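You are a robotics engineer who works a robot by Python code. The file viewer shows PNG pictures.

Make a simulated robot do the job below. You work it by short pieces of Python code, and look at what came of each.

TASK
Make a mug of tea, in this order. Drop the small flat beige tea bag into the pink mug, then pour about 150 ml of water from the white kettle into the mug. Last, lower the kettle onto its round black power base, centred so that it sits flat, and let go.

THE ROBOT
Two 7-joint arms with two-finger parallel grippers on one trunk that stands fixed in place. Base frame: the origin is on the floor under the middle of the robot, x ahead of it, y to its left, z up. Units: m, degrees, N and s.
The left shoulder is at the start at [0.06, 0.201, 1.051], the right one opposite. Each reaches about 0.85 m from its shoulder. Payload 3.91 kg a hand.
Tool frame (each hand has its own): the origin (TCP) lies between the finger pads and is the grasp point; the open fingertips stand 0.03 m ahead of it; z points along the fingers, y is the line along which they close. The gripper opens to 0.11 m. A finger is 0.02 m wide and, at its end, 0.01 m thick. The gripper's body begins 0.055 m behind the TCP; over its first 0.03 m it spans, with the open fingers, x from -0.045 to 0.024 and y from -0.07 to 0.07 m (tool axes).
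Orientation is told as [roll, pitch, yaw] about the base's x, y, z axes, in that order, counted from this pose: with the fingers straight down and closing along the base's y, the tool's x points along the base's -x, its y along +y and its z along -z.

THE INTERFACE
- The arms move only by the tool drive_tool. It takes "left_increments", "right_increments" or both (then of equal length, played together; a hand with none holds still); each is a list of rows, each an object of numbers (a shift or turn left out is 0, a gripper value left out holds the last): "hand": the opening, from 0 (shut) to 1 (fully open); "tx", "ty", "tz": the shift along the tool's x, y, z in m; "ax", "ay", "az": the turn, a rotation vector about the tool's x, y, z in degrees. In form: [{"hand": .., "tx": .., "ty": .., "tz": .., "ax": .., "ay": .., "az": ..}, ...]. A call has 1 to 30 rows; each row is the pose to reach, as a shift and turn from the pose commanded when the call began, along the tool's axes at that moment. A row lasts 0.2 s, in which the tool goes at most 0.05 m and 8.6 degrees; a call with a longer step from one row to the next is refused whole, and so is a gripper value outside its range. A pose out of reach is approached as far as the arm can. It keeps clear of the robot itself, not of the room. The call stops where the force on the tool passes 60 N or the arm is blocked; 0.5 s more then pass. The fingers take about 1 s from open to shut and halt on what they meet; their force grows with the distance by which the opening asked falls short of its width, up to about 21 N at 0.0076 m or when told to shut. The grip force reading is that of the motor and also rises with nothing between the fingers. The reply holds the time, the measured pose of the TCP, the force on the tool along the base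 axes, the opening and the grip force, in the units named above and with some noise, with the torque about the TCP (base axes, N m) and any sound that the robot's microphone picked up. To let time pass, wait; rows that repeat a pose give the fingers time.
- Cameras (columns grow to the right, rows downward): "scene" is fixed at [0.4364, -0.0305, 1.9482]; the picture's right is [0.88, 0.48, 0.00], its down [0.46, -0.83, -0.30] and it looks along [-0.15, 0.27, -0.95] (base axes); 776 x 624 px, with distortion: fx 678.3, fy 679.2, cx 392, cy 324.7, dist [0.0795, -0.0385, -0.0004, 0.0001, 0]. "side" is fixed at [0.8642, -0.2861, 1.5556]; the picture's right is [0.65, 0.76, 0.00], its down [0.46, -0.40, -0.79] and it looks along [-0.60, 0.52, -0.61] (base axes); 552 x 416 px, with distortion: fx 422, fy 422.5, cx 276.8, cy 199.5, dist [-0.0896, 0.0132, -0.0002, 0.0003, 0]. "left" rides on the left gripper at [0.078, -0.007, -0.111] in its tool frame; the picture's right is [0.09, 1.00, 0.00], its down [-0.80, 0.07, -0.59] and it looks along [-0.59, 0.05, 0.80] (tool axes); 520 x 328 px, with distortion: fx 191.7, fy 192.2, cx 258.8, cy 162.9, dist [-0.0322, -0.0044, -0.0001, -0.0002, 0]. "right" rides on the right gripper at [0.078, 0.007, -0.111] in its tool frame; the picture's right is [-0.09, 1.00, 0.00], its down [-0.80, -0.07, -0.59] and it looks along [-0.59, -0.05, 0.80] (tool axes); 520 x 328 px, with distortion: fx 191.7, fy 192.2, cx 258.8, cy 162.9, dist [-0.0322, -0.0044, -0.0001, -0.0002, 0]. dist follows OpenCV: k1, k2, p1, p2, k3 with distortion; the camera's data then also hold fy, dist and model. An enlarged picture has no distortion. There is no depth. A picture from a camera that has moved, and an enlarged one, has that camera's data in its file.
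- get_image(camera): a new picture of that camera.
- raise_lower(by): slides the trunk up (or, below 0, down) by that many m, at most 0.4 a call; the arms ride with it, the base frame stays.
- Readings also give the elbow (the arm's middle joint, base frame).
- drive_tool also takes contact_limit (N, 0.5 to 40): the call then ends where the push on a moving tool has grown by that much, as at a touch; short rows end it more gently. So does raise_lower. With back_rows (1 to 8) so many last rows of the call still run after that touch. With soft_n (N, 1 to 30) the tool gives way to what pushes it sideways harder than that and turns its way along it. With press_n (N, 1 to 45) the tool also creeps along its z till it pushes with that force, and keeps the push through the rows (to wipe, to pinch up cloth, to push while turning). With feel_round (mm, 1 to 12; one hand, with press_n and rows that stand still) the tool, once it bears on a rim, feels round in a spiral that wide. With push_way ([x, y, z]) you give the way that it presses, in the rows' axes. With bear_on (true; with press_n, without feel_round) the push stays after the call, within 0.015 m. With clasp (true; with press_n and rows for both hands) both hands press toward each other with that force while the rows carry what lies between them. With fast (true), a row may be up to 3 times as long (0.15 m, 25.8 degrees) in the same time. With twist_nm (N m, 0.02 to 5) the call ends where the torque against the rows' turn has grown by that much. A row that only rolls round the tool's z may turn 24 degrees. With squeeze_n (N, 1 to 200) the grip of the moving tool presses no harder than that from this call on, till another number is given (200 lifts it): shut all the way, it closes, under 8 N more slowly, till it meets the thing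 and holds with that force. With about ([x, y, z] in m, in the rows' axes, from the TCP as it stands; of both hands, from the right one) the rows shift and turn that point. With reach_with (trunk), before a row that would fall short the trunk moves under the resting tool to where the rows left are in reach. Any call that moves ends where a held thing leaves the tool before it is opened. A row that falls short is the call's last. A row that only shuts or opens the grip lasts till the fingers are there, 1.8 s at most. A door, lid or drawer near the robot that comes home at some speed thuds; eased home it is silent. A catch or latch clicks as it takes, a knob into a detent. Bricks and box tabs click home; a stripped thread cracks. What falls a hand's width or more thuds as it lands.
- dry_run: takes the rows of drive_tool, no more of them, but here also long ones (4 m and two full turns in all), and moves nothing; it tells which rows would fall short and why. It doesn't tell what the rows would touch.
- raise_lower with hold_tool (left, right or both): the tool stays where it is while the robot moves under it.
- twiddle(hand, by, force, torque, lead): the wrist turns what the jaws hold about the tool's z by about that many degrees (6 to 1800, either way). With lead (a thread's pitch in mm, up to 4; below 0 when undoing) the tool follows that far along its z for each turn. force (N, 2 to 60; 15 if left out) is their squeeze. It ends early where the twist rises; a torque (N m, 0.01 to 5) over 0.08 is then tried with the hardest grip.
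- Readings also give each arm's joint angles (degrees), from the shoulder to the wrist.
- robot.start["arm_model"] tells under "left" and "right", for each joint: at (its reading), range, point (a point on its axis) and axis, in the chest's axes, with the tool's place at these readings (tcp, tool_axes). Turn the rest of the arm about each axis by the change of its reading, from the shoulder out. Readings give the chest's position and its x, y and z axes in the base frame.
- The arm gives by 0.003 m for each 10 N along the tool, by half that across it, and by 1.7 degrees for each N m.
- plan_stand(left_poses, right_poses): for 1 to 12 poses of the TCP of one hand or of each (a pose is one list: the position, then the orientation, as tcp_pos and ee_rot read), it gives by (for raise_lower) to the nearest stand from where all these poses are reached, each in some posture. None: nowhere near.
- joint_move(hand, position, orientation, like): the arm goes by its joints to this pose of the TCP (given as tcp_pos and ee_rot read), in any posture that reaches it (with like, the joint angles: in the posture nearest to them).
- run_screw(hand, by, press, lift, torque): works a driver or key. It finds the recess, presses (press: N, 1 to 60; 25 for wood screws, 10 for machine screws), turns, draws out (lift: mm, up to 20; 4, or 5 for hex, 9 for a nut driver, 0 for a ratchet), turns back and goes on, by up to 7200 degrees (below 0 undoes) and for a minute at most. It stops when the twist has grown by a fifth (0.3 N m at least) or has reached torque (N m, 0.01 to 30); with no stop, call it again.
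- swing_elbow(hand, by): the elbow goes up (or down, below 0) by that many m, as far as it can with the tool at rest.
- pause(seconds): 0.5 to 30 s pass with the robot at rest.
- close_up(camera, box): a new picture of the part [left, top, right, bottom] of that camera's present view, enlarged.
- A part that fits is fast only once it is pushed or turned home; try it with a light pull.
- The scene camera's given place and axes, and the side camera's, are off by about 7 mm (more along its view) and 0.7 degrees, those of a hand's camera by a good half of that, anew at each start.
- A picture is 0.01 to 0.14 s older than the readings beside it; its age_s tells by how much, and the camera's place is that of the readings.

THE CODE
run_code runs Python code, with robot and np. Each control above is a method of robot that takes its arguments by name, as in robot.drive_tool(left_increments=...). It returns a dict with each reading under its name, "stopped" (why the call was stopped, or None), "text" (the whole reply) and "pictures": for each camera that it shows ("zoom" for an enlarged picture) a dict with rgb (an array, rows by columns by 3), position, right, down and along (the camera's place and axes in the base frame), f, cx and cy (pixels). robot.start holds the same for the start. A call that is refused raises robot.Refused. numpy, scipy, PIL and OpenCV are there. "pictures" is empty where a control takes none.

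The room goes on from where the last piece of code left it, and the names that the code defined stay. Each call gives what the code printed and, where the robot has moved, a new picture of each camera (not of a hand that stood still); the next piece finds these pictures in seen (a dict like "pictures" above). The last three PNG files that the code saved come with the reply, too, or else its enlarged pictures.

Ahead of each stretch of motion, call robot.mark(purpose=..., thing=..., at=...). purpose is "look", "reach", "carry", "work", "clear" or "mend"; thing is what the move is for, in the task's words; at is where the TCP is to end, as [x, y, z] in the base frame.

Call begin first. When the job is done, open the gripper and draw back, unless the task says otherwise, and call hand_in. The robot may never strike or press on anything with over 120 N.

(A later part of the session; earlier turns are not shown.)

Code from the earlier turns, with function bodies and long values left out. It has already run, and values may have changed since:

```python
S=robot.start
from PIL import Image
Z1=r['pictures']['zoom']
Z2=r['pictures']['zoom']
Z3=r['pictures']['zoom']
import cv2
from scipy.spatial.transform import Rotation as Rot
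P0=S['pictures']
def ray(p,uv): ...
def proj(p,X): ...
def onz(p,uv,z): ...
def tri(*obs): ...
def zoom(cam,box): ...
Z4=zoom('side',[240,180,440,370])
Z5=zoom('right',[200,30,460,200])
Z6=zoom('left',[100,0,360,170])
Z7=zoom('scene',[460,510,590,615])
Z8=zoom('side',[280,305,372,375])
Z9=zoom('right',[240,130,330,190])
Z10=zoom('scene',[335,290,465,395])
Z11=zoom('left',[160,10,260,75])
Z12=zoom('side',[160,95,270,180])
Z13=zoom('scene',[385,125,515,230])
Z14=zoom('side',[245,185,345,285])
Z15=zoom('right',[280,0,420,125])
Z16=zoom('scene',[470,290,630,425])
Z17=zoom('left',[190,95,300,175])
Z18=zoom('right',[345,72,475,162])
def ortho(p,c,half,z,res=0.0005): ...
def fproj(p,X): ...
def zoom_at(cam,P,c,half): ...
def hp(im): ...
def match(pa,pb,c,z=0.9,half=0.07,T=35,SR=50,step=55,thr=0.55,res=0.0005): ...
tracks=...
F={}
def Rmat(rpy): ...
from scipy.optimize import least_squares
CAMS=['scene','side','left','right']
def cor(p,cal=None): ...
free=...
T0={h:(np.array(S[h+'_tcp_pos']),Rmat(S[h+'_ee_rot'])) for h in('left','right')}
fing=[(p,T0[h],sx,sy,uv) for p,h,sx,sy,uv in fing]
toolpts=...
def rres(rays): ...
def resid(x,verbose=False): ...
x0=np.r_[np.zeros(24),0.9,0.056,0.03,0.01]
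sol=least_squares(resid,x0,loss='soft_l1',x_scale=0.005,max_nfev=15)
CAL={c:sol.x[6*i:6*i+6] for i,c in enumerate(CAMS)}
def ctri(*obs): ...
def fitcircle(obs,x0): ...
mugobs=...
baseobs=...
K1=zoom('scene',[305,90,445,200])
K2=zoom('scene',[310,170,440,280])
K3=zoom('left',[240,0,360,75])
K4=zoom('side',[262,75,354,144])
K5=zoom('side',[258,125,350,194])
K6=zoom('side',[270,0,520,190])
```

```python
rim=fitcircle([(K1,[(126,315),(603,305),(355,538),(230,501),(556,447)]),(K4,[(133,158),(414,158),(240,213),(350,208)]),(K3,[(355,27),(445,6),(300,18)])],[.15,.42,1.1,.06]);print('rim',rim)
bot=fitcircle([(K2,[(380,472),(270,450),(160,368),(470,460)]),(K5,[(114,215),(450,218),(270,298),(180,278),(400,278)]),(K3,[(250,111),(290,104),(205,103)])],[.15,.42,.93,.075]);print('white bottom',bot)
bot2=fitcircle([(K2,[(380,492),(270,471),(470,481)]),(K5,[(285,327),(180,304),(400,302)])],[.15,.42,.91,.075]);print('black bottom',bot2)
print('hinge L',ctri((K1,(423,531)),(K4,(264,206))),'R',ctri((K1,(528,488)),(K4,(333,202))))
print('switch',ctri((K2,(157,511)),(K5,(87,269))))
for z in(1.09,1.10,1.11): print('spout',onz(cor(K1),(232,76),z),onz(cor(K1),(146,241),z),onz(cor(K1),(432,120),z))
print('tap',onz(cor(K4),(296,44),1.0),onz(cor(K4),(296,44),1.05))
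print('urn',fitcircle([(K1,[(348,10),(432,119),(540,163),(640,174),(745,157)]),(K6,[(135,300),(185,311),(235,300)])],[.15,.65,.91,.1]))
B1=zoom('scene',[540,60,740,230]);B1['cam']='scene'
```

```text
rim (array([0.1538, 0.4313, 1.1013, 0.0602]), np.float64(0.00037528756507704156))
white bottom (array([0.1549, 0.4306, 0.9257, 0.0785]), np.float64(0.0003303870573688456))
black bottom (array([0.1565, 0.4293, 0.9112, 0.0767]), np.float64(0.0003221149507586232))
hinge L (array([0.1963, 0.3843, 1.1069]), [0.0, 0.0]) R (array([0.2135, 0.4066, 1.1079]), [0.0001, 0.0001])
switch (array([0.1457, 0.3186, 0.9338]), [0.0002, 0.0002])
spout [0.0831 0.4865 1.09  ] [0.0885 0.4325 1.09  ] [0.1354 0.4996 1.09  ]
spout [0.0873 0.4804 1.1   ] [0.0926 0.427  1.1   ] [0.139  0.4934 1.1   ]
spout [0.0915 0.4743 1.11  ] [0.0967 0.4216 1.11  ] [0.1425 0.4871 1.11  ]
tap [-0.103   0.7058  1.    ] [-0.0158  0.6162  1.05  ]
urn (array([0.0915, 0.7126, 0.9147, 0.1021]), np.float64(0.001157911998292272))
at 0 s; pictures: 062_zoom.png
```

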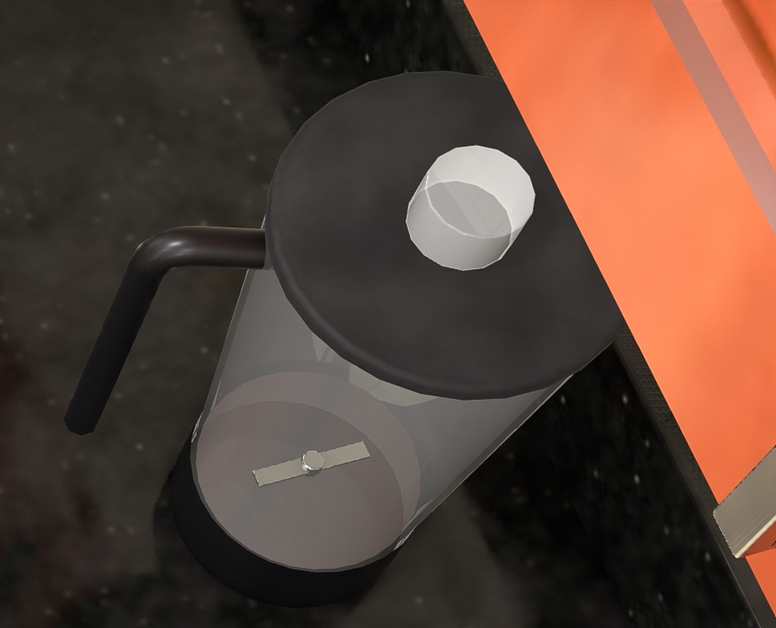

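```python
KC=np.array([0.1545,0.431]);ha=np.radians(-36.2)
def bright(im,g=0.55): return (255*(im/255.)**g).astype(np.uint8)
G=zoom('scene',[305,160,355,235]);G['cam']='scene'
H1=zoom('scene',[355,172,450,275]);H1['cam']='scene'
Image.fromarray(G['rgb']).save('g.png')
Image.fromarray(bright(H1['rgb'])).resize((1164,942),Image.LANCZOS).save('h1.png')
K7=zoom('left',[225,0,312,55]);K7['cam']='left'
Image.fromarray(bright(K7['rgb'])).resize((1040,654),Image.LANCZOS).save('h2.png')
print(K7['rgb'].shape,H1['rgb'].shape)
```

```text
(327, 520, 3) (628, 776, 3)
at 0 s; pictures: g.png, h1.png, h2.png
```

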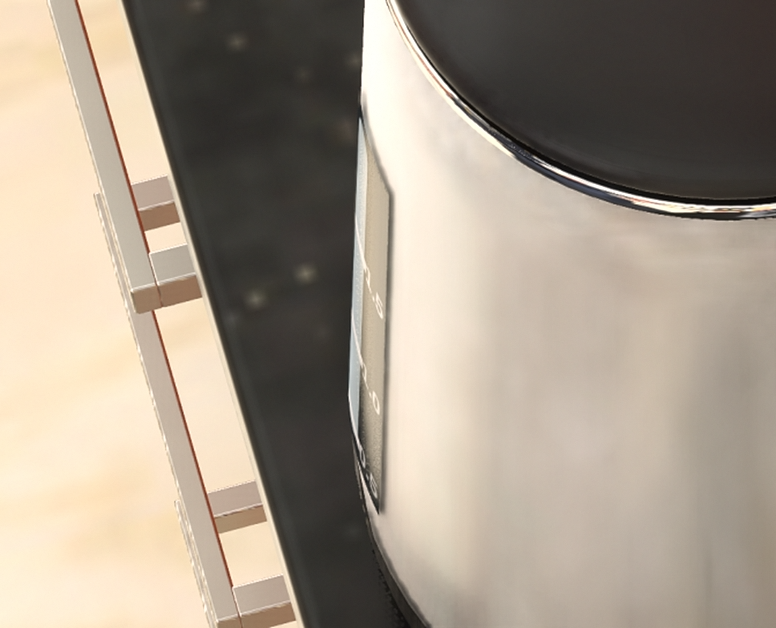

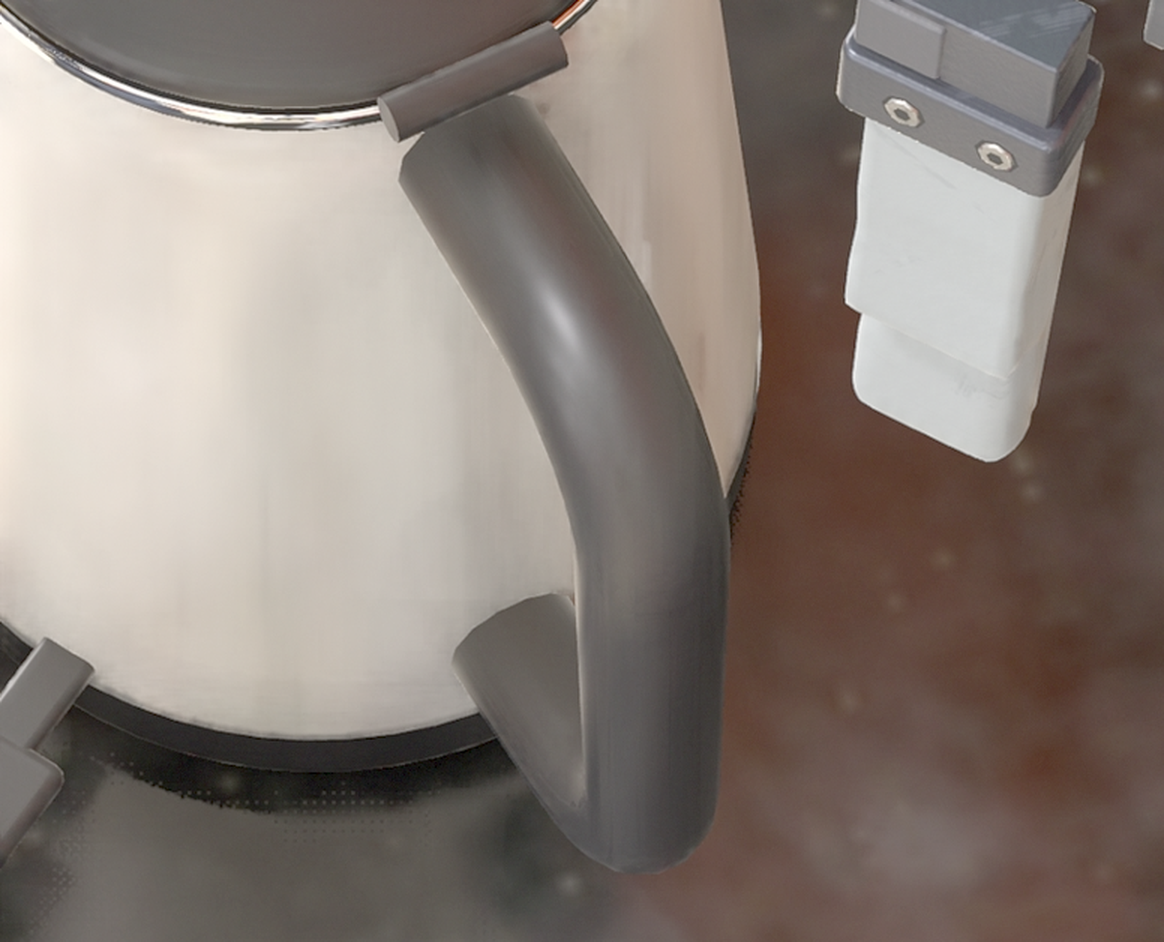

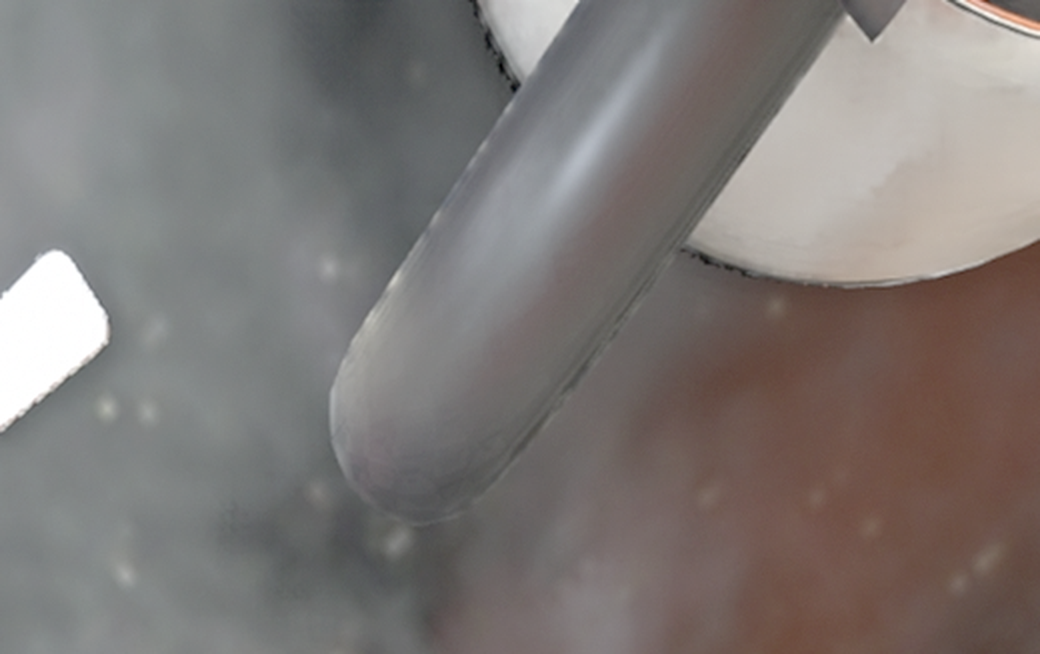

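```python
from scipy.interpolate import splprep,splev,CubicSpline
sil=[(H1,np.array([(400,182),(450,270),(500,357),(545,440),(572,520),(578,600),(581,700),(583,780),(555,135),(610,230),(665,330),(705,430),(728,520),(728,600),(723,700),(716,810),(690,860),(645,873),(600,858),(550,808),(500,738),(456,670)])/1.5),
(K7,np.array([(575,3),(515,95),(440,207),(370,315),(331,405),(352,487),(420,524),(490,488),(570,392),(682,247),(760,138),(830,35)])/2),
(K4,np.array([(267,252),(280,290),(287,330),(289,400),(318,236),(338,275),(347,320),(347,400)])),
(K5,np.array([(313,60),(312,140),(309,230),(372,60),(367,160),(360,265),(327,310),(300,295),(285,265)]))]
rays_=[ray(cor(p),uv) for p,pts in sil for uv in pts]
def curve(x):
    cp=x[3:].reshape(-1,2);t=np.r_[0,np.cumsum(np.linalg.norm(np.diff(cp,axis=0),axis=1))]
    return CubicSpline(t,cp,bc_type='natural')(np.linspace(0,t[-1],600))
cp0=np.array([(0.06,1.083),(0.09,1.083),(0.115,1.07),(0.128,1.04),(0.13,1.0),(0.128,0.97),(0.11,0.948),(0.075,0.945)])
def f(x):
    a,w,th=x[:3];er=np.array([np.cos(a),np.sin(a),0]);et=np.array([-np.sin(a),np.cos(a),0]);M=np.stack([er,et*th/w,[0,0,1]])
    c=curve(x);Pp=np.stack([c[:,0],0*c[:,0],c[:,1]],1);r=[]
    for o,d in rays_:
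        o2=M@(o-np.r_[KC,0]);d2=M@d;d2/=np.linalg.norm(d2)
        r.append(np.linalg.norm(np.cross(Pp-o2,d2),axis=1).min()-th)
    return np.r_[np.array(r)/0.0004,(x[3:]-cp0.ravel())/0.008]
s=least_squares(f,np.r_[ha,0.012,0.01,cp0.ravel()],diff_step=1e-4)
print(np.degrees(s.x[0]),s.x[1:3],s.fun[:len(rays_)].std());print(s.x[3:].reshape(-1,2));HC=curve(s.x);print(HC[::30])
```

```text
-36.070295052537865 [0.017  0.0001] 0.08898332293176994
[[0.0566 1.0902]
 [0.09   1.0879]
 [0.117  1.0729]
 [0.1349 1.041 ]
 [0.133  0.9995]
 [0.1352 0.9674]
 [0.1214 0.9483]
 [0.078  0.9442]]
[[0.0566 1.0902]
 [0.0689 1.0903]
 [0.081  1.0896]
 [0.0927 1.0871]
 [0.1039 1.0824]
 [0.1141 1.0755]
 [0.1229 1.0666]
 [0.1298 1.0563]
 [0.1341 1.0449]
 [0.1354 1.0331]
 [0.1344 1.0211]
 [0.1331 1.0089]
 [0.1332 0.9966]
 [0.1352 0.9844]
 [0.136  0.9723]
 [0.1327 0.9608]
 [0.125  0.951 ]
 [0.1147 0.9449]
 [0.1031 0.9426]
 [0.0906 0.9428]]
at 0 s; pictures: none, as the robot has not moved
```

```python
def f2(x):
    r=f(x);r[:len(rays_)]*=0.01/x[2];return r
s=least_squares(f2,np.r_[ha,0.012,0.01,cp0.ravel()],diff_step=1e-4)
print(np.degrees(s.x[0]),s.x[1:3],s.fun[:len(rays_)].std());print(s.x[3:].reshape(-1,2));HC=curve(s.x);print(HC[::30])
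try:
    import matplotlib; print('mpl')
except Exception as e: print(e)
print('cabinet edge',[onz(cor(P0['scene']),uv,z) for uv in[(632,0),(776,295)] for z in (1.35,1.45)])
print('counter edge',[onz(cor(P0['scene']),uv,0.909) for uv in[(272,75),(432,620)]])
print('wall',[onz(cor(P0['side']),uv,0.909) for uv in[(450,100),(548,232)]])
print('toaster top',ctri((Z3,(559,411)),(Z4,(355,140))),ctri((Z3,(625,582)),(Z4,(376,254))))
print('blender cap',ctri((B1,(480,193)),(K6,(434,241))),'handle end',ctri((B1,(80,428)),(K6,(307,350))))
TA=zoom('side',[320,215,552,400]);TA['cam']='side'
TB=zoom('scene',[480,420,776,624]);TB['cam']='scene'
```

```text
-35.03407262236584 [0.0115 0.0126] 3.2817301766357727
[[0.0593 1.084 ]
 [0.0896 1.0873]
 [0.113  1.081 ]
 [0.1229 1.044 ]
 [0.1253 0.9974]
 [0.1236 0.9723]
 [0.1167 0.9636]
 [0.0796 0.9401]]
[[0.0593 1.084 ]
 [0.0699 1.0858]
 [0.0808 1.087 ]
 [0.0923 1.0872]
 [0.1038 1.0855]
 [0.1132 1.0808]
 [0.119  1.0724]
 [0.1217 1.0615]
 [0.1227 1.0494]
 [0.123  1.0375]
 [0.1234 1.0264]
 [0.1239 1.0157]
 [0.1247 1.005 ]
 [0.1257 0.9938]
 [0.1261 0.9824]
 [0.1234 0.972 ]
 [0.1165 0.9634]
 [0.108  0.9563]
 [0.0988 0.9503]
 [0.0891 0.9449]]
No module named 'matplotlib'
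cabinet edge [array([0.3917, 0.5727, 1.35  ]), array([0.3987, 0.469 , 1.45  ]), array([0.6281, 0.3316, 1.35  ]), array([0.594 , 0.2699, 1.45  ])]
counter edge [array([-0.1351,  0.5806,  0.909 ]), array([ 0.523 , -0.0724,  0.909 ])]
wall [array([0.1913, 1.1462, 0.909 ]), array([0.7416, 0.663 , 0.909 ])]
toaster top (array([0.6068, 0.1437, 1.0997]), [0.0, 0.0]) (array([0.6804, 0.0717, 1.0987]), [0.0, 0.0])
blender cap (array([0.4862, 0.6439, 1.1374]), [0.0009, 0.0009]) handle end (array([0.3932, 0.5939, 0.9737]), [0.0016, 0.0016])
at 0 s; pictures: 066_zoom.png, 067_zoom.png
```

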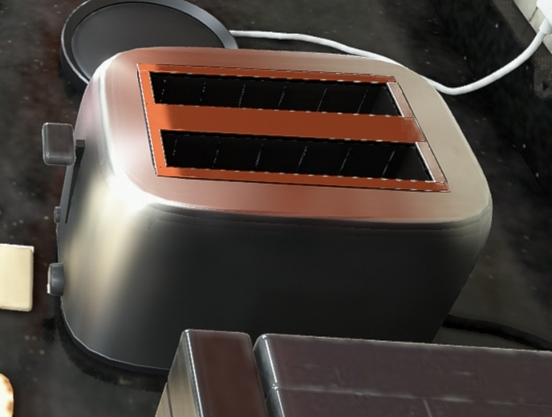

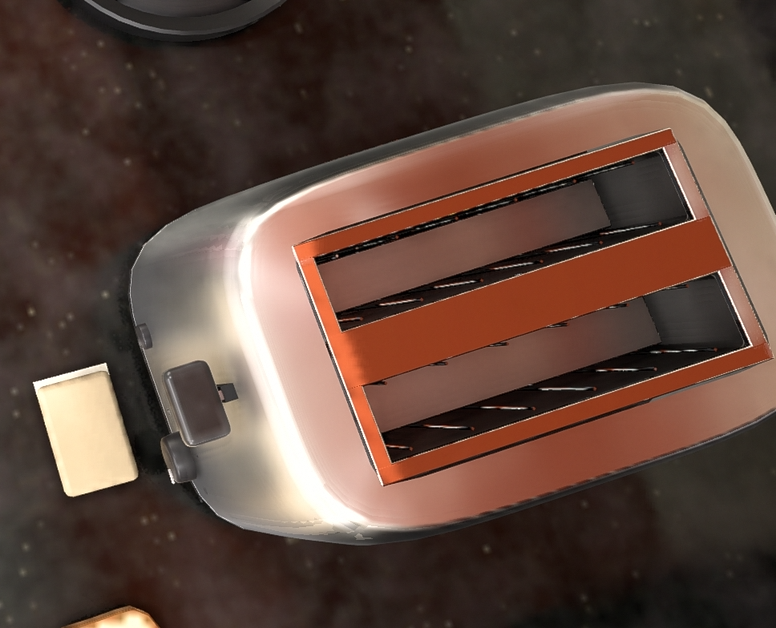

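```python
def hcurve(y):
    # superellipse-like corners: r0 bar radius at top, r1 at bottom, zt, zb, corner sizes
    r0,r1,zt,zb,a1,b1,a2,b2,zt0,zb0=y
    t=np.linspace(0,1,120)[:,None]
    bez=lambda A,B,C:(1-t)**2*np.array(A)+2*t*(1-t)*np.array(B)+t*t*np.array(C)
    lin=lambda A,B:(1-t)*np.array(A)+t*np.array(B)
    A=np.array((0.058,zt0));B=np.array((r0,zt));C=np.array((r1,zb));D=np.array((0.07,zb0))
    un=lambda v:v/np.linalg.norm(v)
    p1=B+un(A-B)*a1;p2=B+un(C-B)*b1;p3=C+un(B-C)*b2;p4=C+un(D-C)*a2
    return np.vstack([lin(A,p1),bez(p1,B,p2),lin(p2,p3),bez(p3,C,p4),lin(p4,D)])
y0=np.array([.125,.125,1.085,.95,.04,.04,.03,.03,1.085,.945])
def f3(x):
    a,w,th,off=x[:4];er=np.array([np.cos(a),np.sin(a),0]);et=np.array([-np.sin(a),np.cos(a),0]);M=np.stack([er,et*th/w,[0,0,1]])
    c=hcurve(x[4:]);Pp=np.stack([c[:,0],0*c[:,0],c[:,1]],1);r=[]
    for o,d in rays_:
        o2=M@(o-np.r_[KC,0]-off*et);d2=M@d;d2/=np.linalg.norm(d2)
        r.append((np.linalg.norm(np.cross(Pp-o2,d2),axis=1).min()/th-1)*w)
    return np.r_[np.array(r)/0.0004,(x[4:]-y0)/0.01,off/0.001,(th-0.01)/0.003]
s=least_squares(f3,np.r_[ha,0.012,0.009,0,y0],x_scale=0.01,loss='soft_l1')
print(np.degrees(s.x[0]),s.x[1:]);print(np.round(s.fun,1));HX=s.x
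def draw_handle(p,x,sc=1):
    a,w,th,off=x[:4];er=np.array([np.cos(a),np.sin(a),0]);et=np.array([-np.sin(a),np.cos(a),0])
    c=hcurve(x[4:]);im=bright(p['rgb']).copy();q=cor(p)
    for i in range(5,len(c)-2,20):
        tg=c[i+1]-c[i];tg/=np.linalg.norm(tg);n=er*tg[1]-np.array([0,0,tg[0]])
        ph=np.linspace(0,2*np.pi,24)[:,None]
        X=np.r_[KC,0]+off*et+er*c[i,0]+[0,0,c[i,1]]+np.cos(ph)*w*et+np.sin(ph)*th*n
        cv2.polylines(im,[np.int32(fproj(q,X))],True,(0,255,0),1)
    return im
Image.fromarray(draw_handle(H1,HX)).save('h1.png');Image.fromarray(draw_handle(K7,HX)).save('h2.png');Image.fromarray(draw_handle(Z2,HX)).save('g.png')
```

```text
-35.38979913981848 [0.0116 0.0121 0.0006 0.1211 0.1272 1.0917 0.9591 0.0369 0.0361 0.032
 0.0262 1.0833 0.9427]
[  0.3   1.    1.2  -0.4  -0.7  -0.5 -19.9 -19.5   0.9  -0.    0.   -0.2
   0.7   0.   -0.4  -0.4   1.5   0.   -1.2  -1.4  -0.3   0.2   2.8   2.2
   1.9   1.2  -0.3  -0.9  -0.    0.5  -0.1   0.4   0.1  -1.1   0.    0.5
   1.3  -0.9   0.3   0.6   0.7   0.9   1.   -1.   -2.1  -0.7  -0.5  -0.6
   0.7  -0.2  -1.3  -0.4   0.2   0.7   0.9  -0.3  -0.4   0.2  -0.4  -0.2
  -0.2   0.6   0.7]
at 0 s; pictures: h1.png, h2.png, g.png
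```

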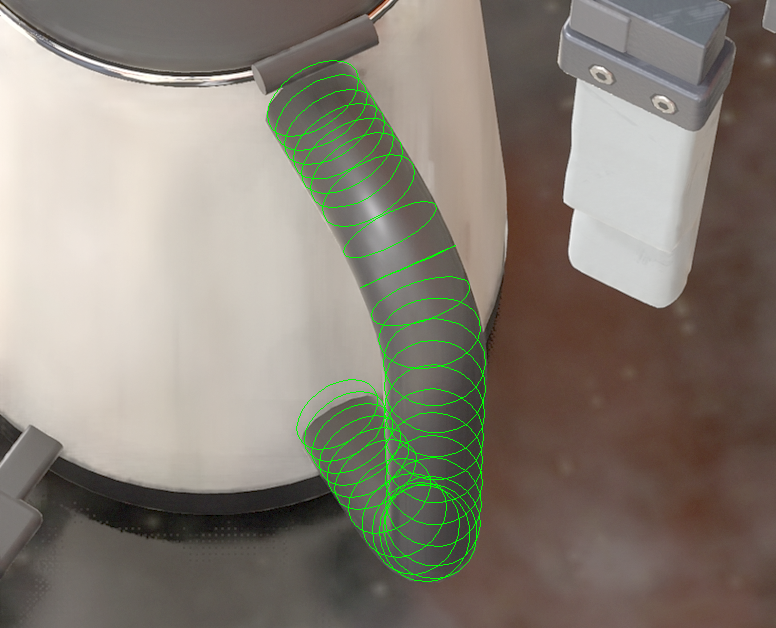

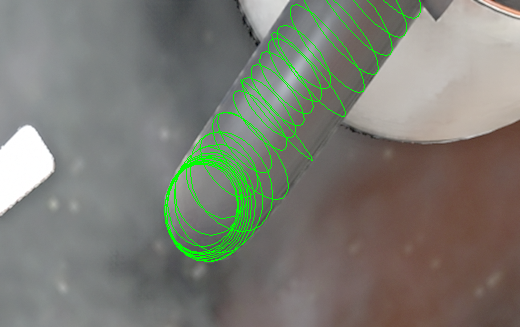

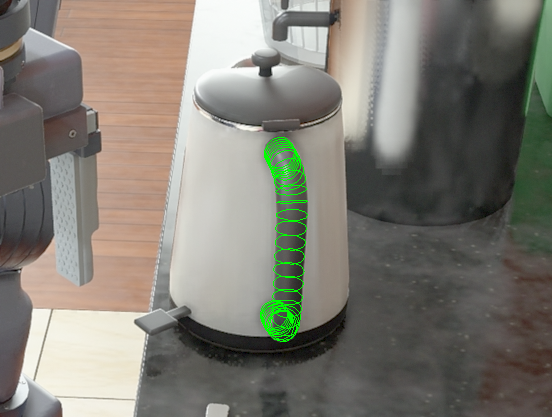

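```python
from scipy.spatial.transform import Slerp
def rpy(R): return Rot.from_matrix(R@np.diag([-1.,1,-1])).as_euler('xyz',degrees=True)
CMD={h:(np.array(S[h+'_tcp_pos']),Rmat([0,0,0])) for h in('left','right')}
def meas(r,h): return np.array(r[h+'_tcp_pos']),Rmat(r[h+'_ee_rot'])
def rows_of(h,poses,hands=None,frm=None):
    p0,R0=frm or CMD[h];out=[]
    for i,(p,R) in enumerate(poses):
        t=R0.T@(p-p0);a=Rot.from_matrix(R0.T@R).as_rotvec(degrees=True)
        d=dict(tx=t[0],ty=t[1],tz=t[2],ax=a[0],ay=a[1],az=a[2])
        if hands is not None and hands[i] is not None: d['hand']=hands[i]
        out.append({k:float(v) for k,v in d.items()})
    return out
def ease(n,a=0.3):
    t=np.linspace(0,1,2001);v=np.minimum(1,np.minimum(t,1-t)/a);v=v*v*(3-2*v);s=np.cumsum(v);s/=s[-1]
    return np.interp(np.arange(1,n+1)/n,t,s)
def bez(pts,s):
    pts=[np.array(p,float) for p in pts]
    while len(pts)>1: pts=[(1-s)*a+s*b for a,b in zip(pts[:-1],pts[1:])]
    return pts[0]
def path(A,B,n,via=()):
    sl=Slerp([0,1],Rot.from_matrix([A[1],B[1]]))
    return [(bez([A[0],*via,B[0]],s),sl(min(1,s)).as_matrix()) for s in ease(n)]
def steps(A,poses):
    L=[A]+list(poses)
    return max(np.linalg.norm(a[0]-b[0]) for a,b in zip(L[:-1],L[1:])),max(np.degrees(Rot.from_matrix(a[1].T@b[1]).magnitude()) for a,b in zip(L[:-1],L[1:]))
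def drive(left=None,right=None,lh=None,rh=None,quiet=False,**kw):
    a={}
    if left: a['left_increments']=rows_of('left',left,lh)
    if right: a['right_increments']=rows_of('right',right,rh)
    r=robot.drive_tool(**a,**kw)
    for h,ps in(('left',left),('right',right)):
        if ps: CMD[h]=ps[-1] if not r['stopped'] else meas(r,h)
    if not quiet: print(r['text'])
    global LAST;LAST=r
    return r
def dry(h,poses): 
    r=robot.dry_run(**{h+'_increments':rows_of(h,poses)});print(r['text']);return r
BAG=np.array([0.5897,0.042,0.909]);yawb=42.5
vv=np.array([np.cos(np.radians(yawb)),np.sin(np.radians(yawb)),0])
Rb=Rmat([0,-18,yawb]);tip=BAG+0.003*vv+[0,0,0.004]
Gb=(tip-0.03*Rb[:,2],Rb);PGb=(Gb[0]-0.06*Rb[:,2],Rb)
print(Gb,PGb[0])
pp=path(CMD['right'],PGb,12,via=[PGb[0]-0.13*Rb[:,2]]);print(steps(CMD['right'],pp))
MUG=np.array([0.3993,0.1197,1.004])
r=dry('right',pp+[Gb,PGb,(MUG+[0,0,0.06],Rmat([0,25,yawb]))]);print(r.keys())
```

```text
(array([0.5851, 0.0378, 0.9415]), array([[-0.7012, -0.6756,  0.2278],
       [-0.6425,  0.7373,  0.2088],
       [-0.309 ,  0.    , -0.9511]])) [0.5714 0.0252 0.9986]
(np.float64(0.03963674338308109), np.float64(5.475197014318395))
every row is in reach
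dict_keys(['stopped', 'text', 'every row is in reach', 'pictures'])
at 0 s; pictures: scene, side
```

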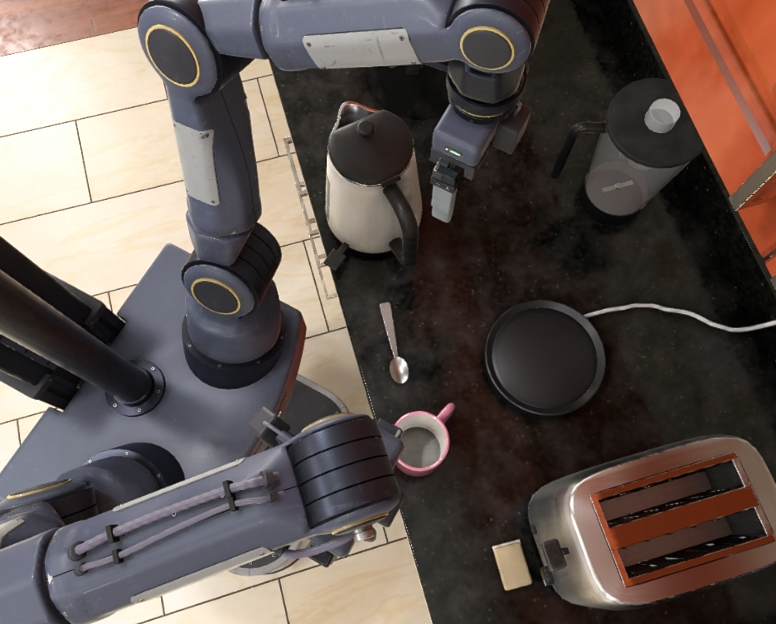

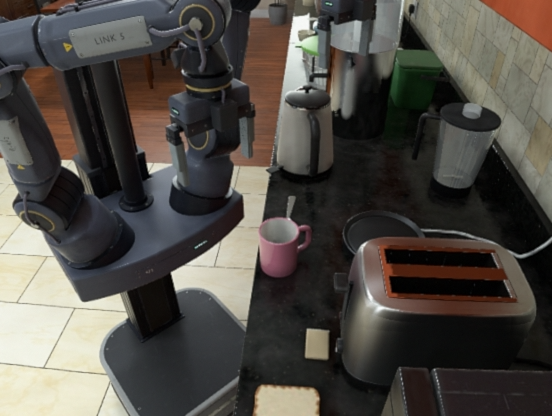

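```python
t,R=T0['right']
for uv,xx in [((308,183),-.045),((390,152),-.045),((303,70),-.045),((385,42),-.045),((145,214),-.0233),((454,100),-.0233)]:
    o,d=ray(cor(Z12),uv);o=R.T@(o-t);d=R.T@d;print(o+d*(xx-o[0])/d[0])
robot.mark(purpose='reach',thing='tea bag',at=Gb[0].tolist())
r=drive(right=pp,rh=list(1-0.2*ease(12)))
RA=r
```

```text
[-0.045  -0.0155 -0.0605]
[-0.045   0.0134 -0.0604]
[-0.045  -0.0139 -0.0946]
[-0.045   0.0139 -0.0945]
[-0.0233 -0.0563 -0.0561]
[-0.0233  0.0537 -0.0559]
t: 3.4
left_tcp_pos: [0.3164, 0.3659, 1.2924]
left_ee_rot: [-0.1, 0.1, -0.1]
left_ft_force: [0.2, -1.0, 0.6]
left_torque: [0.01, 0.01, -0.01]
left_opening: 0.1099
left_finger_force: 0.1
left_joint angles: [12.4, -4.2, 10.9, 67.7, -21.2, 114.4, -10.7]
left_elbow: [0.0349, 0.311, 1.3688]
right_tcp_pos: [0.5693, 0.0235, 1.0009]
right_ee_rot: [-0.1, -17.7, 42.3]
right_ft_force: [0.2, -0.9, 0.0]
right_torque: [-0.01, 0.02, 0.0]
right_opening: 0.0882
right_finger_force: 0.0
right_joint angles: [-18.6, 46.7, 12.0, 74.6, -27.1, 53.7, -3.3]
right_elbow: [0.2914, -0.2064, 1.2965]
right joints allow a turn about the tool's z of: [220.0, -180.0]
trunk travel left (down, up): [-0.495, 0.095]
chest position: [0.0022, 0.0004, 1.0518]
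chest axes: [[1.0, 0.0, -0.0016], [0.0, 1.0, -0.0008], [0.0016, 0.0008, 1.0]]
at 3 s; pictures: scene, right, side
```

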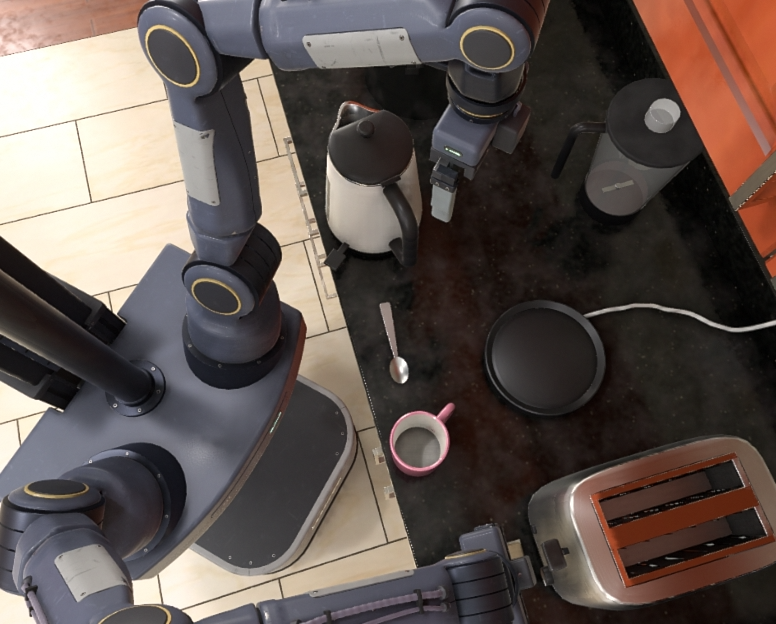

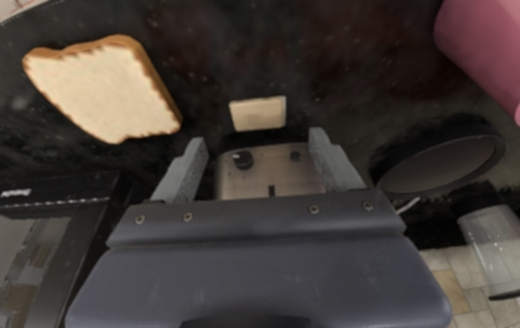

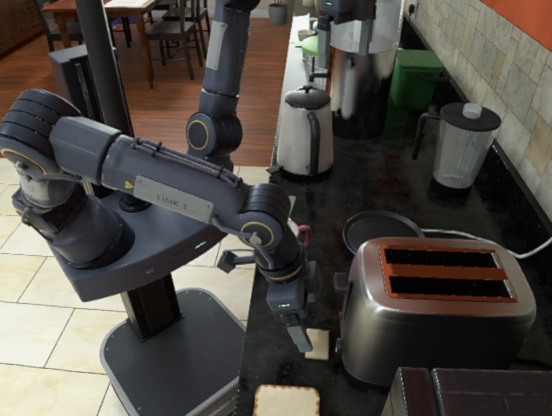

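```python
def zoom(cam,box):
    z=robot.close_up(camera=cam,box=box)['pictures']['zoom'];z['cam']=cam;return z
r=robot.get_image(camera='right');print(r['text'],r.keys())
N1=zoom('right',[205,80,315,175])
N2=zoom('side',[260,290,360,365])
N3=zoom('scene',[370,390,480,490])
print(N1['position'],seen['right']['position'])
print(fproj(cor(N1),[[0.5537,0.0513,0.9131],[0.5835,0.0789,0.9129],[0.6306,0.0417,0.9455]]))
```

```text
taken dict_keys(['stopped', 'text', 'taken', 'pictures'])
[ 0.4846 -0.0445  1.0834] [ 0.4846 -0.0445  1.0834]
[[345.695   55.1919]
 [344.0571 156.1515]
 [176.7053 260.4809]]
at 3 s; pictures: 073_zoom.png, 074_zoom.png, 075_zoom.png
```

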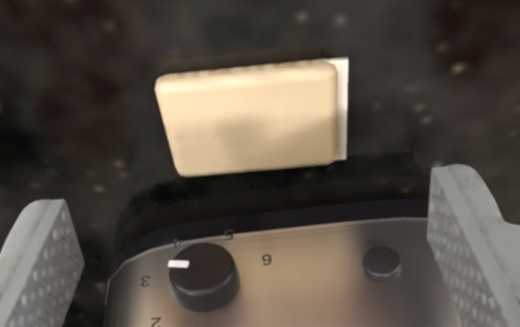

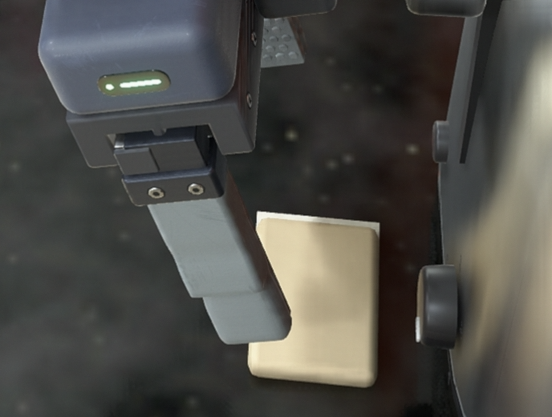

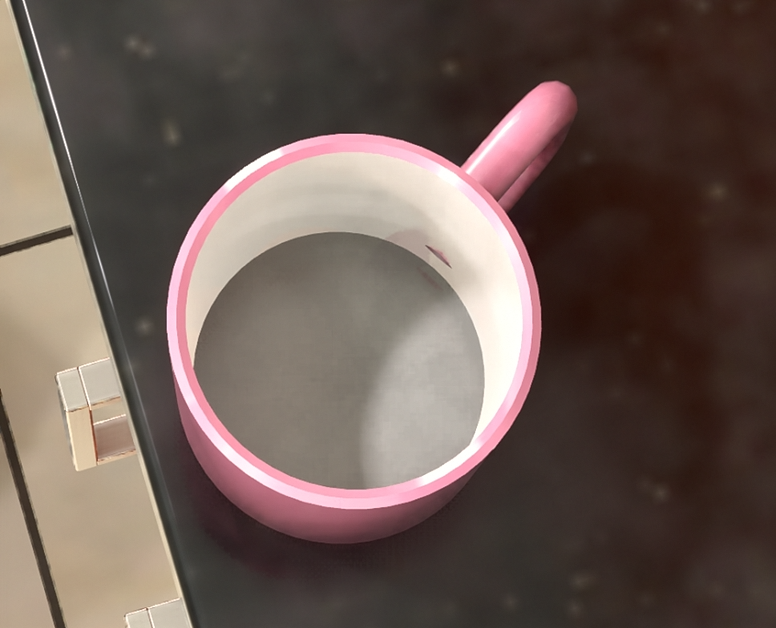

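```python
Gb=(Gb[0]+[0.0005,0.0015,-0.001],Rb)
pp=path(CMD['right'],Gb,6)
r=drive(right=pp,contact_limit=5)
N4=zoom('side',[270,300,362,370])
N5=zoom('right',[180,105,345,205])
print(Gb[0])
```

```text
t: 6.5
left_tcp_pos: [0.3164, 0.3659, 1.2924]
left_ee_rot: [-0.1, 0.1, -0.1]
left_ft_force: [-0.2, 0.5, -0.3]
left_torque: [-0.03, -0.01, 0.01]
left_opening: 0.1099
left_finger_force: 0.1
left_joint angles: [12.4, -4.2, 10.9, 67.7, -21.2, 114.4, -10.7]
left_elbow: [0.0349, 0.311, 1.3688]
right_tcp_pos: [0.5846, 0.0369, 0.9409]
right_ee_rot: [-0.1, -17.7, 42.3]
right_ft_force: [-0.1, 0.5, 0.1]
right_torque: [0.0, -0.03, -0.02]
right_opening: 0.0882
right_finger_force: 0.0
right_joint angles: [-18.3, 53.9, 10.2, 73.2, -28.5, 47.7, -2.6]
right_elbow: [0.3195, -0.1881, 1.2679]
right joints allow a turn about the tool's z of: [220.0, -190.0]
trunk travel left (down, up): [-0.495, 0.095]
chest position: [0.0017, 0.0011, 1.051]
chest axes: [[1.0, 0.0, -0.0017], [0.0, 1.0, -0.0008], [0.0017, 0.0008, 1.0]]
[0.5856 0.0393 0.9405]
at 6 s; pictures: scene, right, side, 077_zoom.png, 078_zoom.png
```

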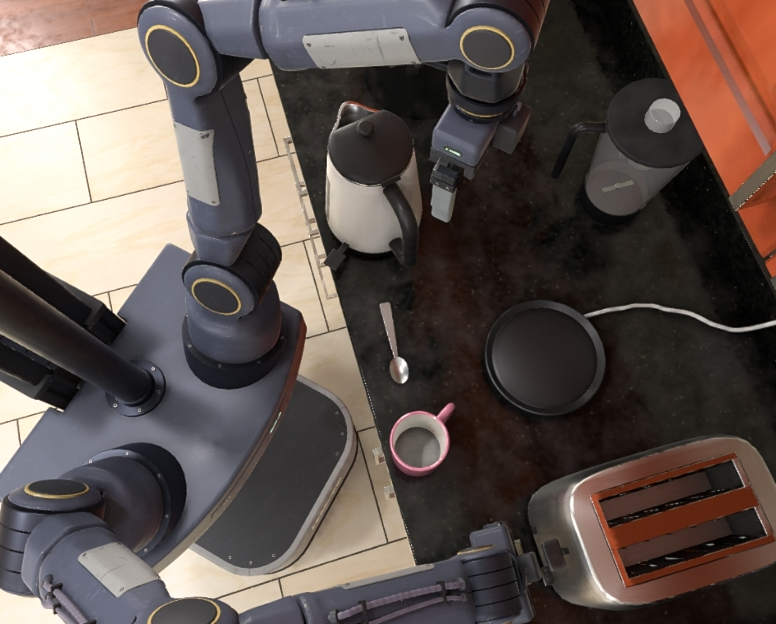

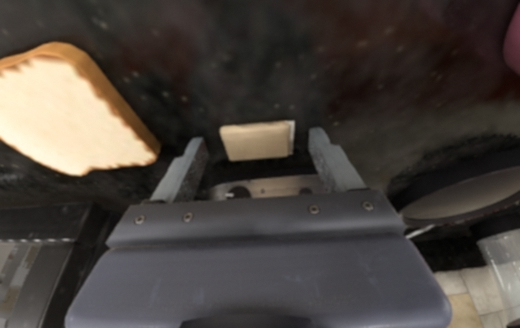

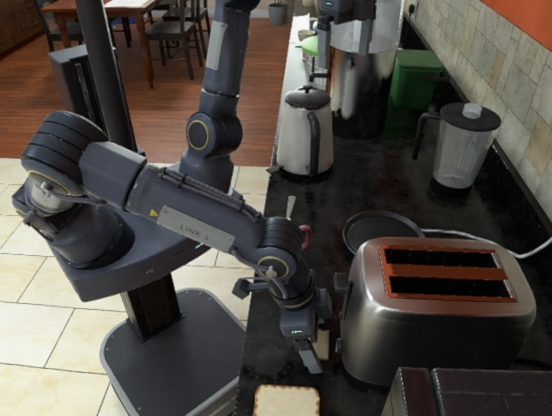

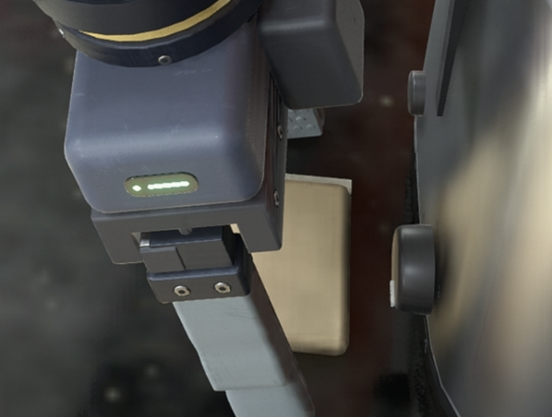

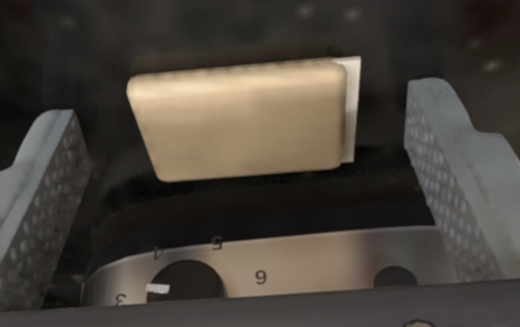

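```python
a=ctri((N1,(349,57)),(N5,(361,56)),(Z9,(239,96)));b=ctri((N1,(347,159)),(N5,(354,162)),(Z9,(298,144)));print(a,b)
a2=ctri((Z7,(193,224)),(N5,(361,56)));b2=ctri((Z7,(357,179)),(N5,(354,162)));print(a2,b2)
p,R=meas(r,'right');low=p+R@[0.01,0,0.03];print('tip corners',low,p+R@[-0.01,0,0.03])
if low[2]<min(a[0][2],b[0][2])-0.0015:
    r=drive(right=[Gb,Gb],rh=[0,0],squeeze_n=7)
    N6=zoom('right',[180,105,345,205])
```

```text
(array([0.5527, 0.0515, 0.9144]), [0.0004, 0.0003, 0.0001]) (array([0.5822, 0.079 , 0.9149]), [0.0004, 0.0002, 0.0002])
(array([0.5532, 0.0513, 0.9138]), [0.0007, 0.0007]) (array([0.5828, 0.0788, 0.9145]), [0.0007, 0.0007])
tip corners [0.5843 0.0366 0.9093] [0.5984 0.0494 0.9154]
t: 9.8
left_tcp_pos: [0.3168, 0.3663, 1.292]
left_ee_rot: [-0.1, 0.1, -0.1]
left_ft_force: [-0.9, 0.8, -0.1]
left_mean force: [-0.13, -0.05, 0.04]
left_torque: [0.0, 0.02, 0.0]
left_opening: 0.1099
left_finger_force: 0.1
left_joint angles: [12.4, -4.2, 10.9, 67.7, -21.2, 114.4, -10.7]
left_elbow: [0.0349, 0.311, 1.3688]
right_tcp_pos: [0.5849, 0.037, 0.9425]
right_ee_rot: [0.0, -17.8, 42.4]
right_ft_force: [-0.8, 0.1, 1.4]
right_mean force: [0.04, 0.0, 0.32]
right_torque: [0.01, 0.03, 0.01]
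right_opening: 0.0511
right_finger_force: 4.4
right_joint angles: [-18.2, 53.9, 10.3, 73.3, -28.3, 47.5, -2.7]
right_elbow: [0.3206, -0.1896, 1.2689]
right joints allow a turn about the tool's z of: [220.0, -190.0]
trunk travel left (down, up): [-0.495, 0.095]
chest position: [0.0015, 0.0011, 1.051]
chest axes: [[1.0, 0.0, -0.0016], [0.0, 1.0, -0.0009], [0.0016, 0.0009, 1.0]]
at 10 s; pictures: scene, right, side, 081_zoom.png
```

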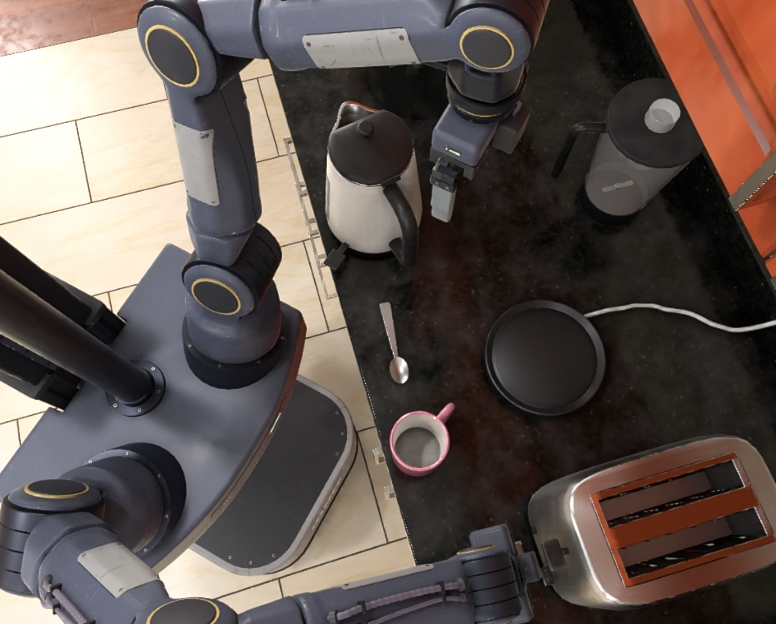

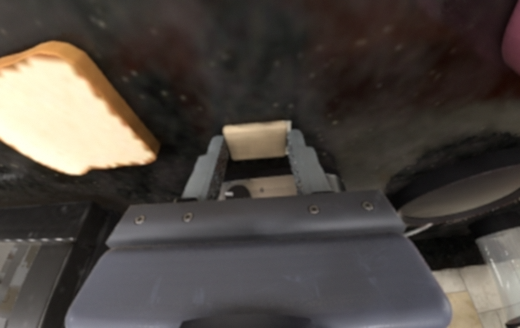

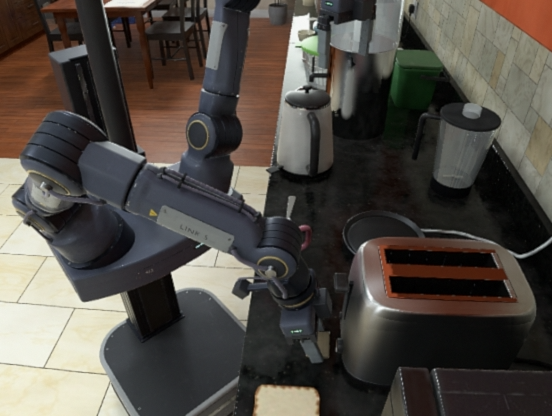

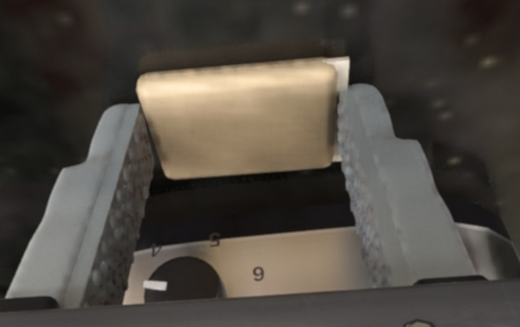

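```python
Rm=Rmat([0,3,yawb]);bag_t=np.array([0.0023,0,0.0284])
Mb=(MUG+[0.001,0.002,0.018]-Rm@bag_t,Rm)
pp=path(CMD['right'],Mb,16,via=[Gb[0]-0.17*Rb[:,2],MUG+[0.04,-0.03,0.11]]);print(steps(CMD['right'],pp))
for p,R in pp:
    bx=p+R@[-0.045,0,-0.06];b=p+R@bag_t
    print(round((bx-BAG)@vv,3),round(bx[2],3),'| bag d',round(np.linalg.norm((b-MUG)[:2]),3),round(b[2]-MUG[2],3))
robot.mark(purpose='carry',thing='tea bag',at=Mb[0].tolist())
r=drive(right=pp)
N7=zoom('right',[180,70,345,205]);N8=zoom('side',[240,190,332,282])
```

```text
(np.float64(0.032350942730039835), np.float64(1.8750000000000016))
0.019 1.013 | bag d 0.205 -0.089
0.016 1.023 | bag d 0.204 -0.08
0.01 1.044 | bag d 0.199 -0.059
0.002 1.071 | bag d 0.19 -0.03
-0.006 1.099 | bag d 0.175 -0.002
-0.014 1.12 | bag d 0.157 0.02
-0.02 1.136 | bag d 0.136 0.037
-0.025 1.145 | bag d 0.114 0.048
-0.029 1.15 | bag d 0.091 0.053
-0.032 1.149 | bag d 0.068 0.053
-0.034 1.143 | bag d 0.046 0.049
-0.034 1.133 | bag d 0.026 0.041
-0.034 1.122 | bag d 0.012 0.03
-0.034 1.113 | bag d 0.004 0.023
-0.034 1.109 | bag d 0.002 0.019
-0.034 1.108 | bag d 0.002 0.018
t: 13.3
left_tcp_pos: [0.3169, 0.3665, 1.2919]
left_ee_rot: [-0.1, 0.1, -0.1]
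left_ft_force: [0.7, 0.6, 0.3]
left_torque: [-0.01, 0.0, -0.02]
left_opening: 0.1099
left_finger_force: 0.1
left_joint angles: [12.3, -4.1, 10.9, 67.6, -21.2, 114.4, -10.6]
left_elbow: [0.0349, 0.311, 1.3688]
right_tcp_pos: [0.4027, 0.1228, 1.0506]
right_ee_rot: [0.1, 2.9, 42.3]
right_ft_force: [-0.1, -0.9, 0.2]
right_torque: [0.0, 0.0, 0.0]
right_opening: 0.0455
right_finger_force: 5.6
right_joint angles: [-39.1, 46.8, 14.7, 73.5, -22.8, 80.8, 16.7]
right_elbow: [0.2525, -0.1378, 1.3231]
right joints allow a turn about the tool's z of: [200.0, -210.0]
trunk travel left (down, up): [-0.495, 0.095]
chest position: [0.0013, 0.0014, 1.0508]
chest axes: [[1.0, 0.0, -0.0014], [0.0, 1.0, -0.0012], [0.0014, 0.0012, 1.0]]
at 13 s; pictures: scene, right, side, 084_zoom.png, 085_zoom.png
```

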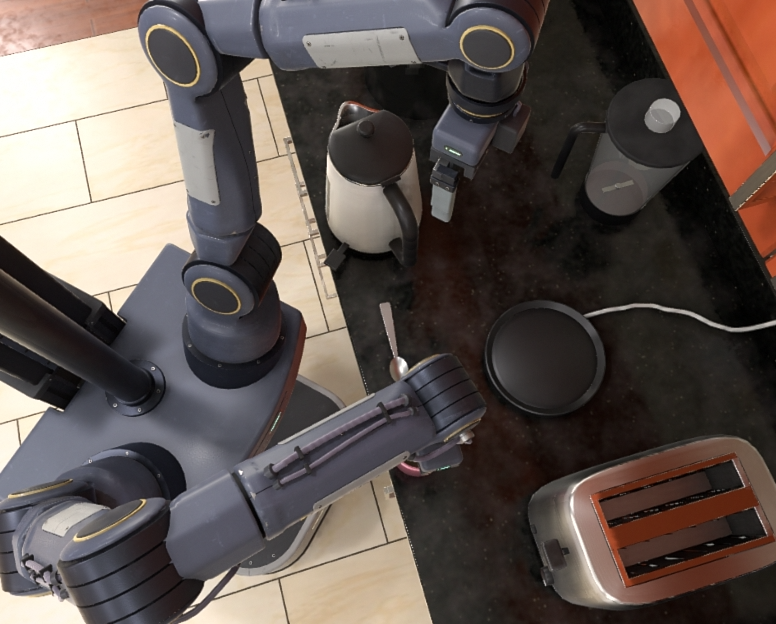

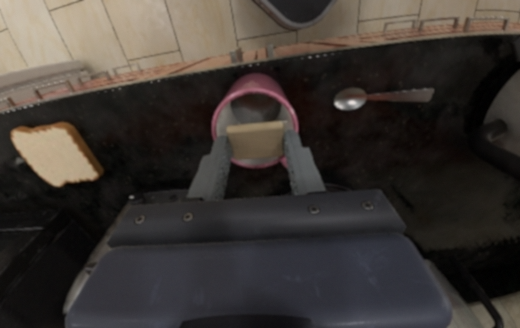

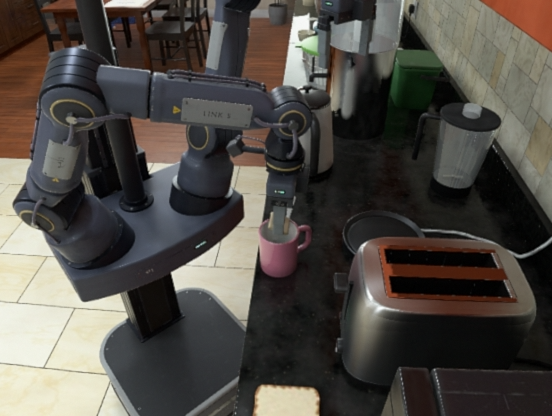

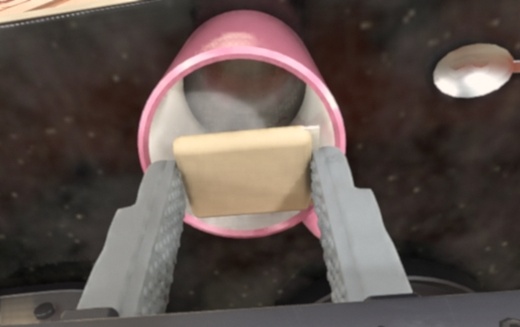

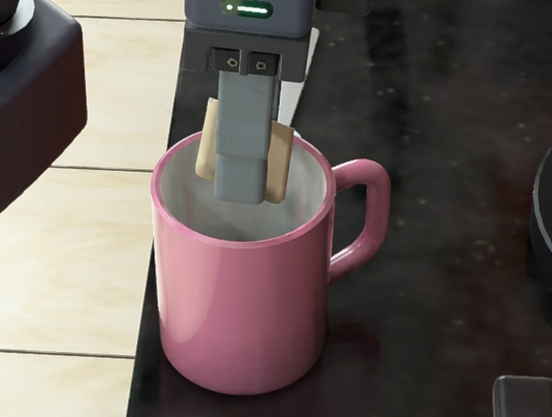

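```python
N9=zoom('right',[420,40,520,200])
print(fitcircle([(N7,[(138,140),(347,140),(243,46),(243,238)]),(N8,[(150,183),(336,180),(243,247)])],[.4,.12,1.0,.04]))
print(fitcircle([(N7,[(138,140),(347,140),(243,46),(243,238)]),mugobs[1]],[.4,.12,1.0,.04]))
print('seam corner',ctri((N7,(319,126)),(N8,(208,98))))
p,R=meas(r,'right');print('bag centre',p+R@bag_t)
c=ctri((N7,(319,126)),(N8,(208,98)))[0];print(R.T@(c-p))
Image.fromarray(bright(N9['rgb'])).resize((1040,654),Image.LANCZOS).save('g.png')
```

```text
(array([0.3997, 0.1191, 1.0052, 0.0401]), np.float64(0.00013953489269108752))
(array([0.3988, 0.1189, 1.0068, 0.0397]), np.float64(0.00024319483070464195))
seam corner (array([0.3681, 0.1265, 1.029 ]), [0.0002, 0.0002])
bag centre [0.3999 0.1203 1.0224]
[0.0219 0.026  0.0228]
at 13 s; pictures: g.png
```

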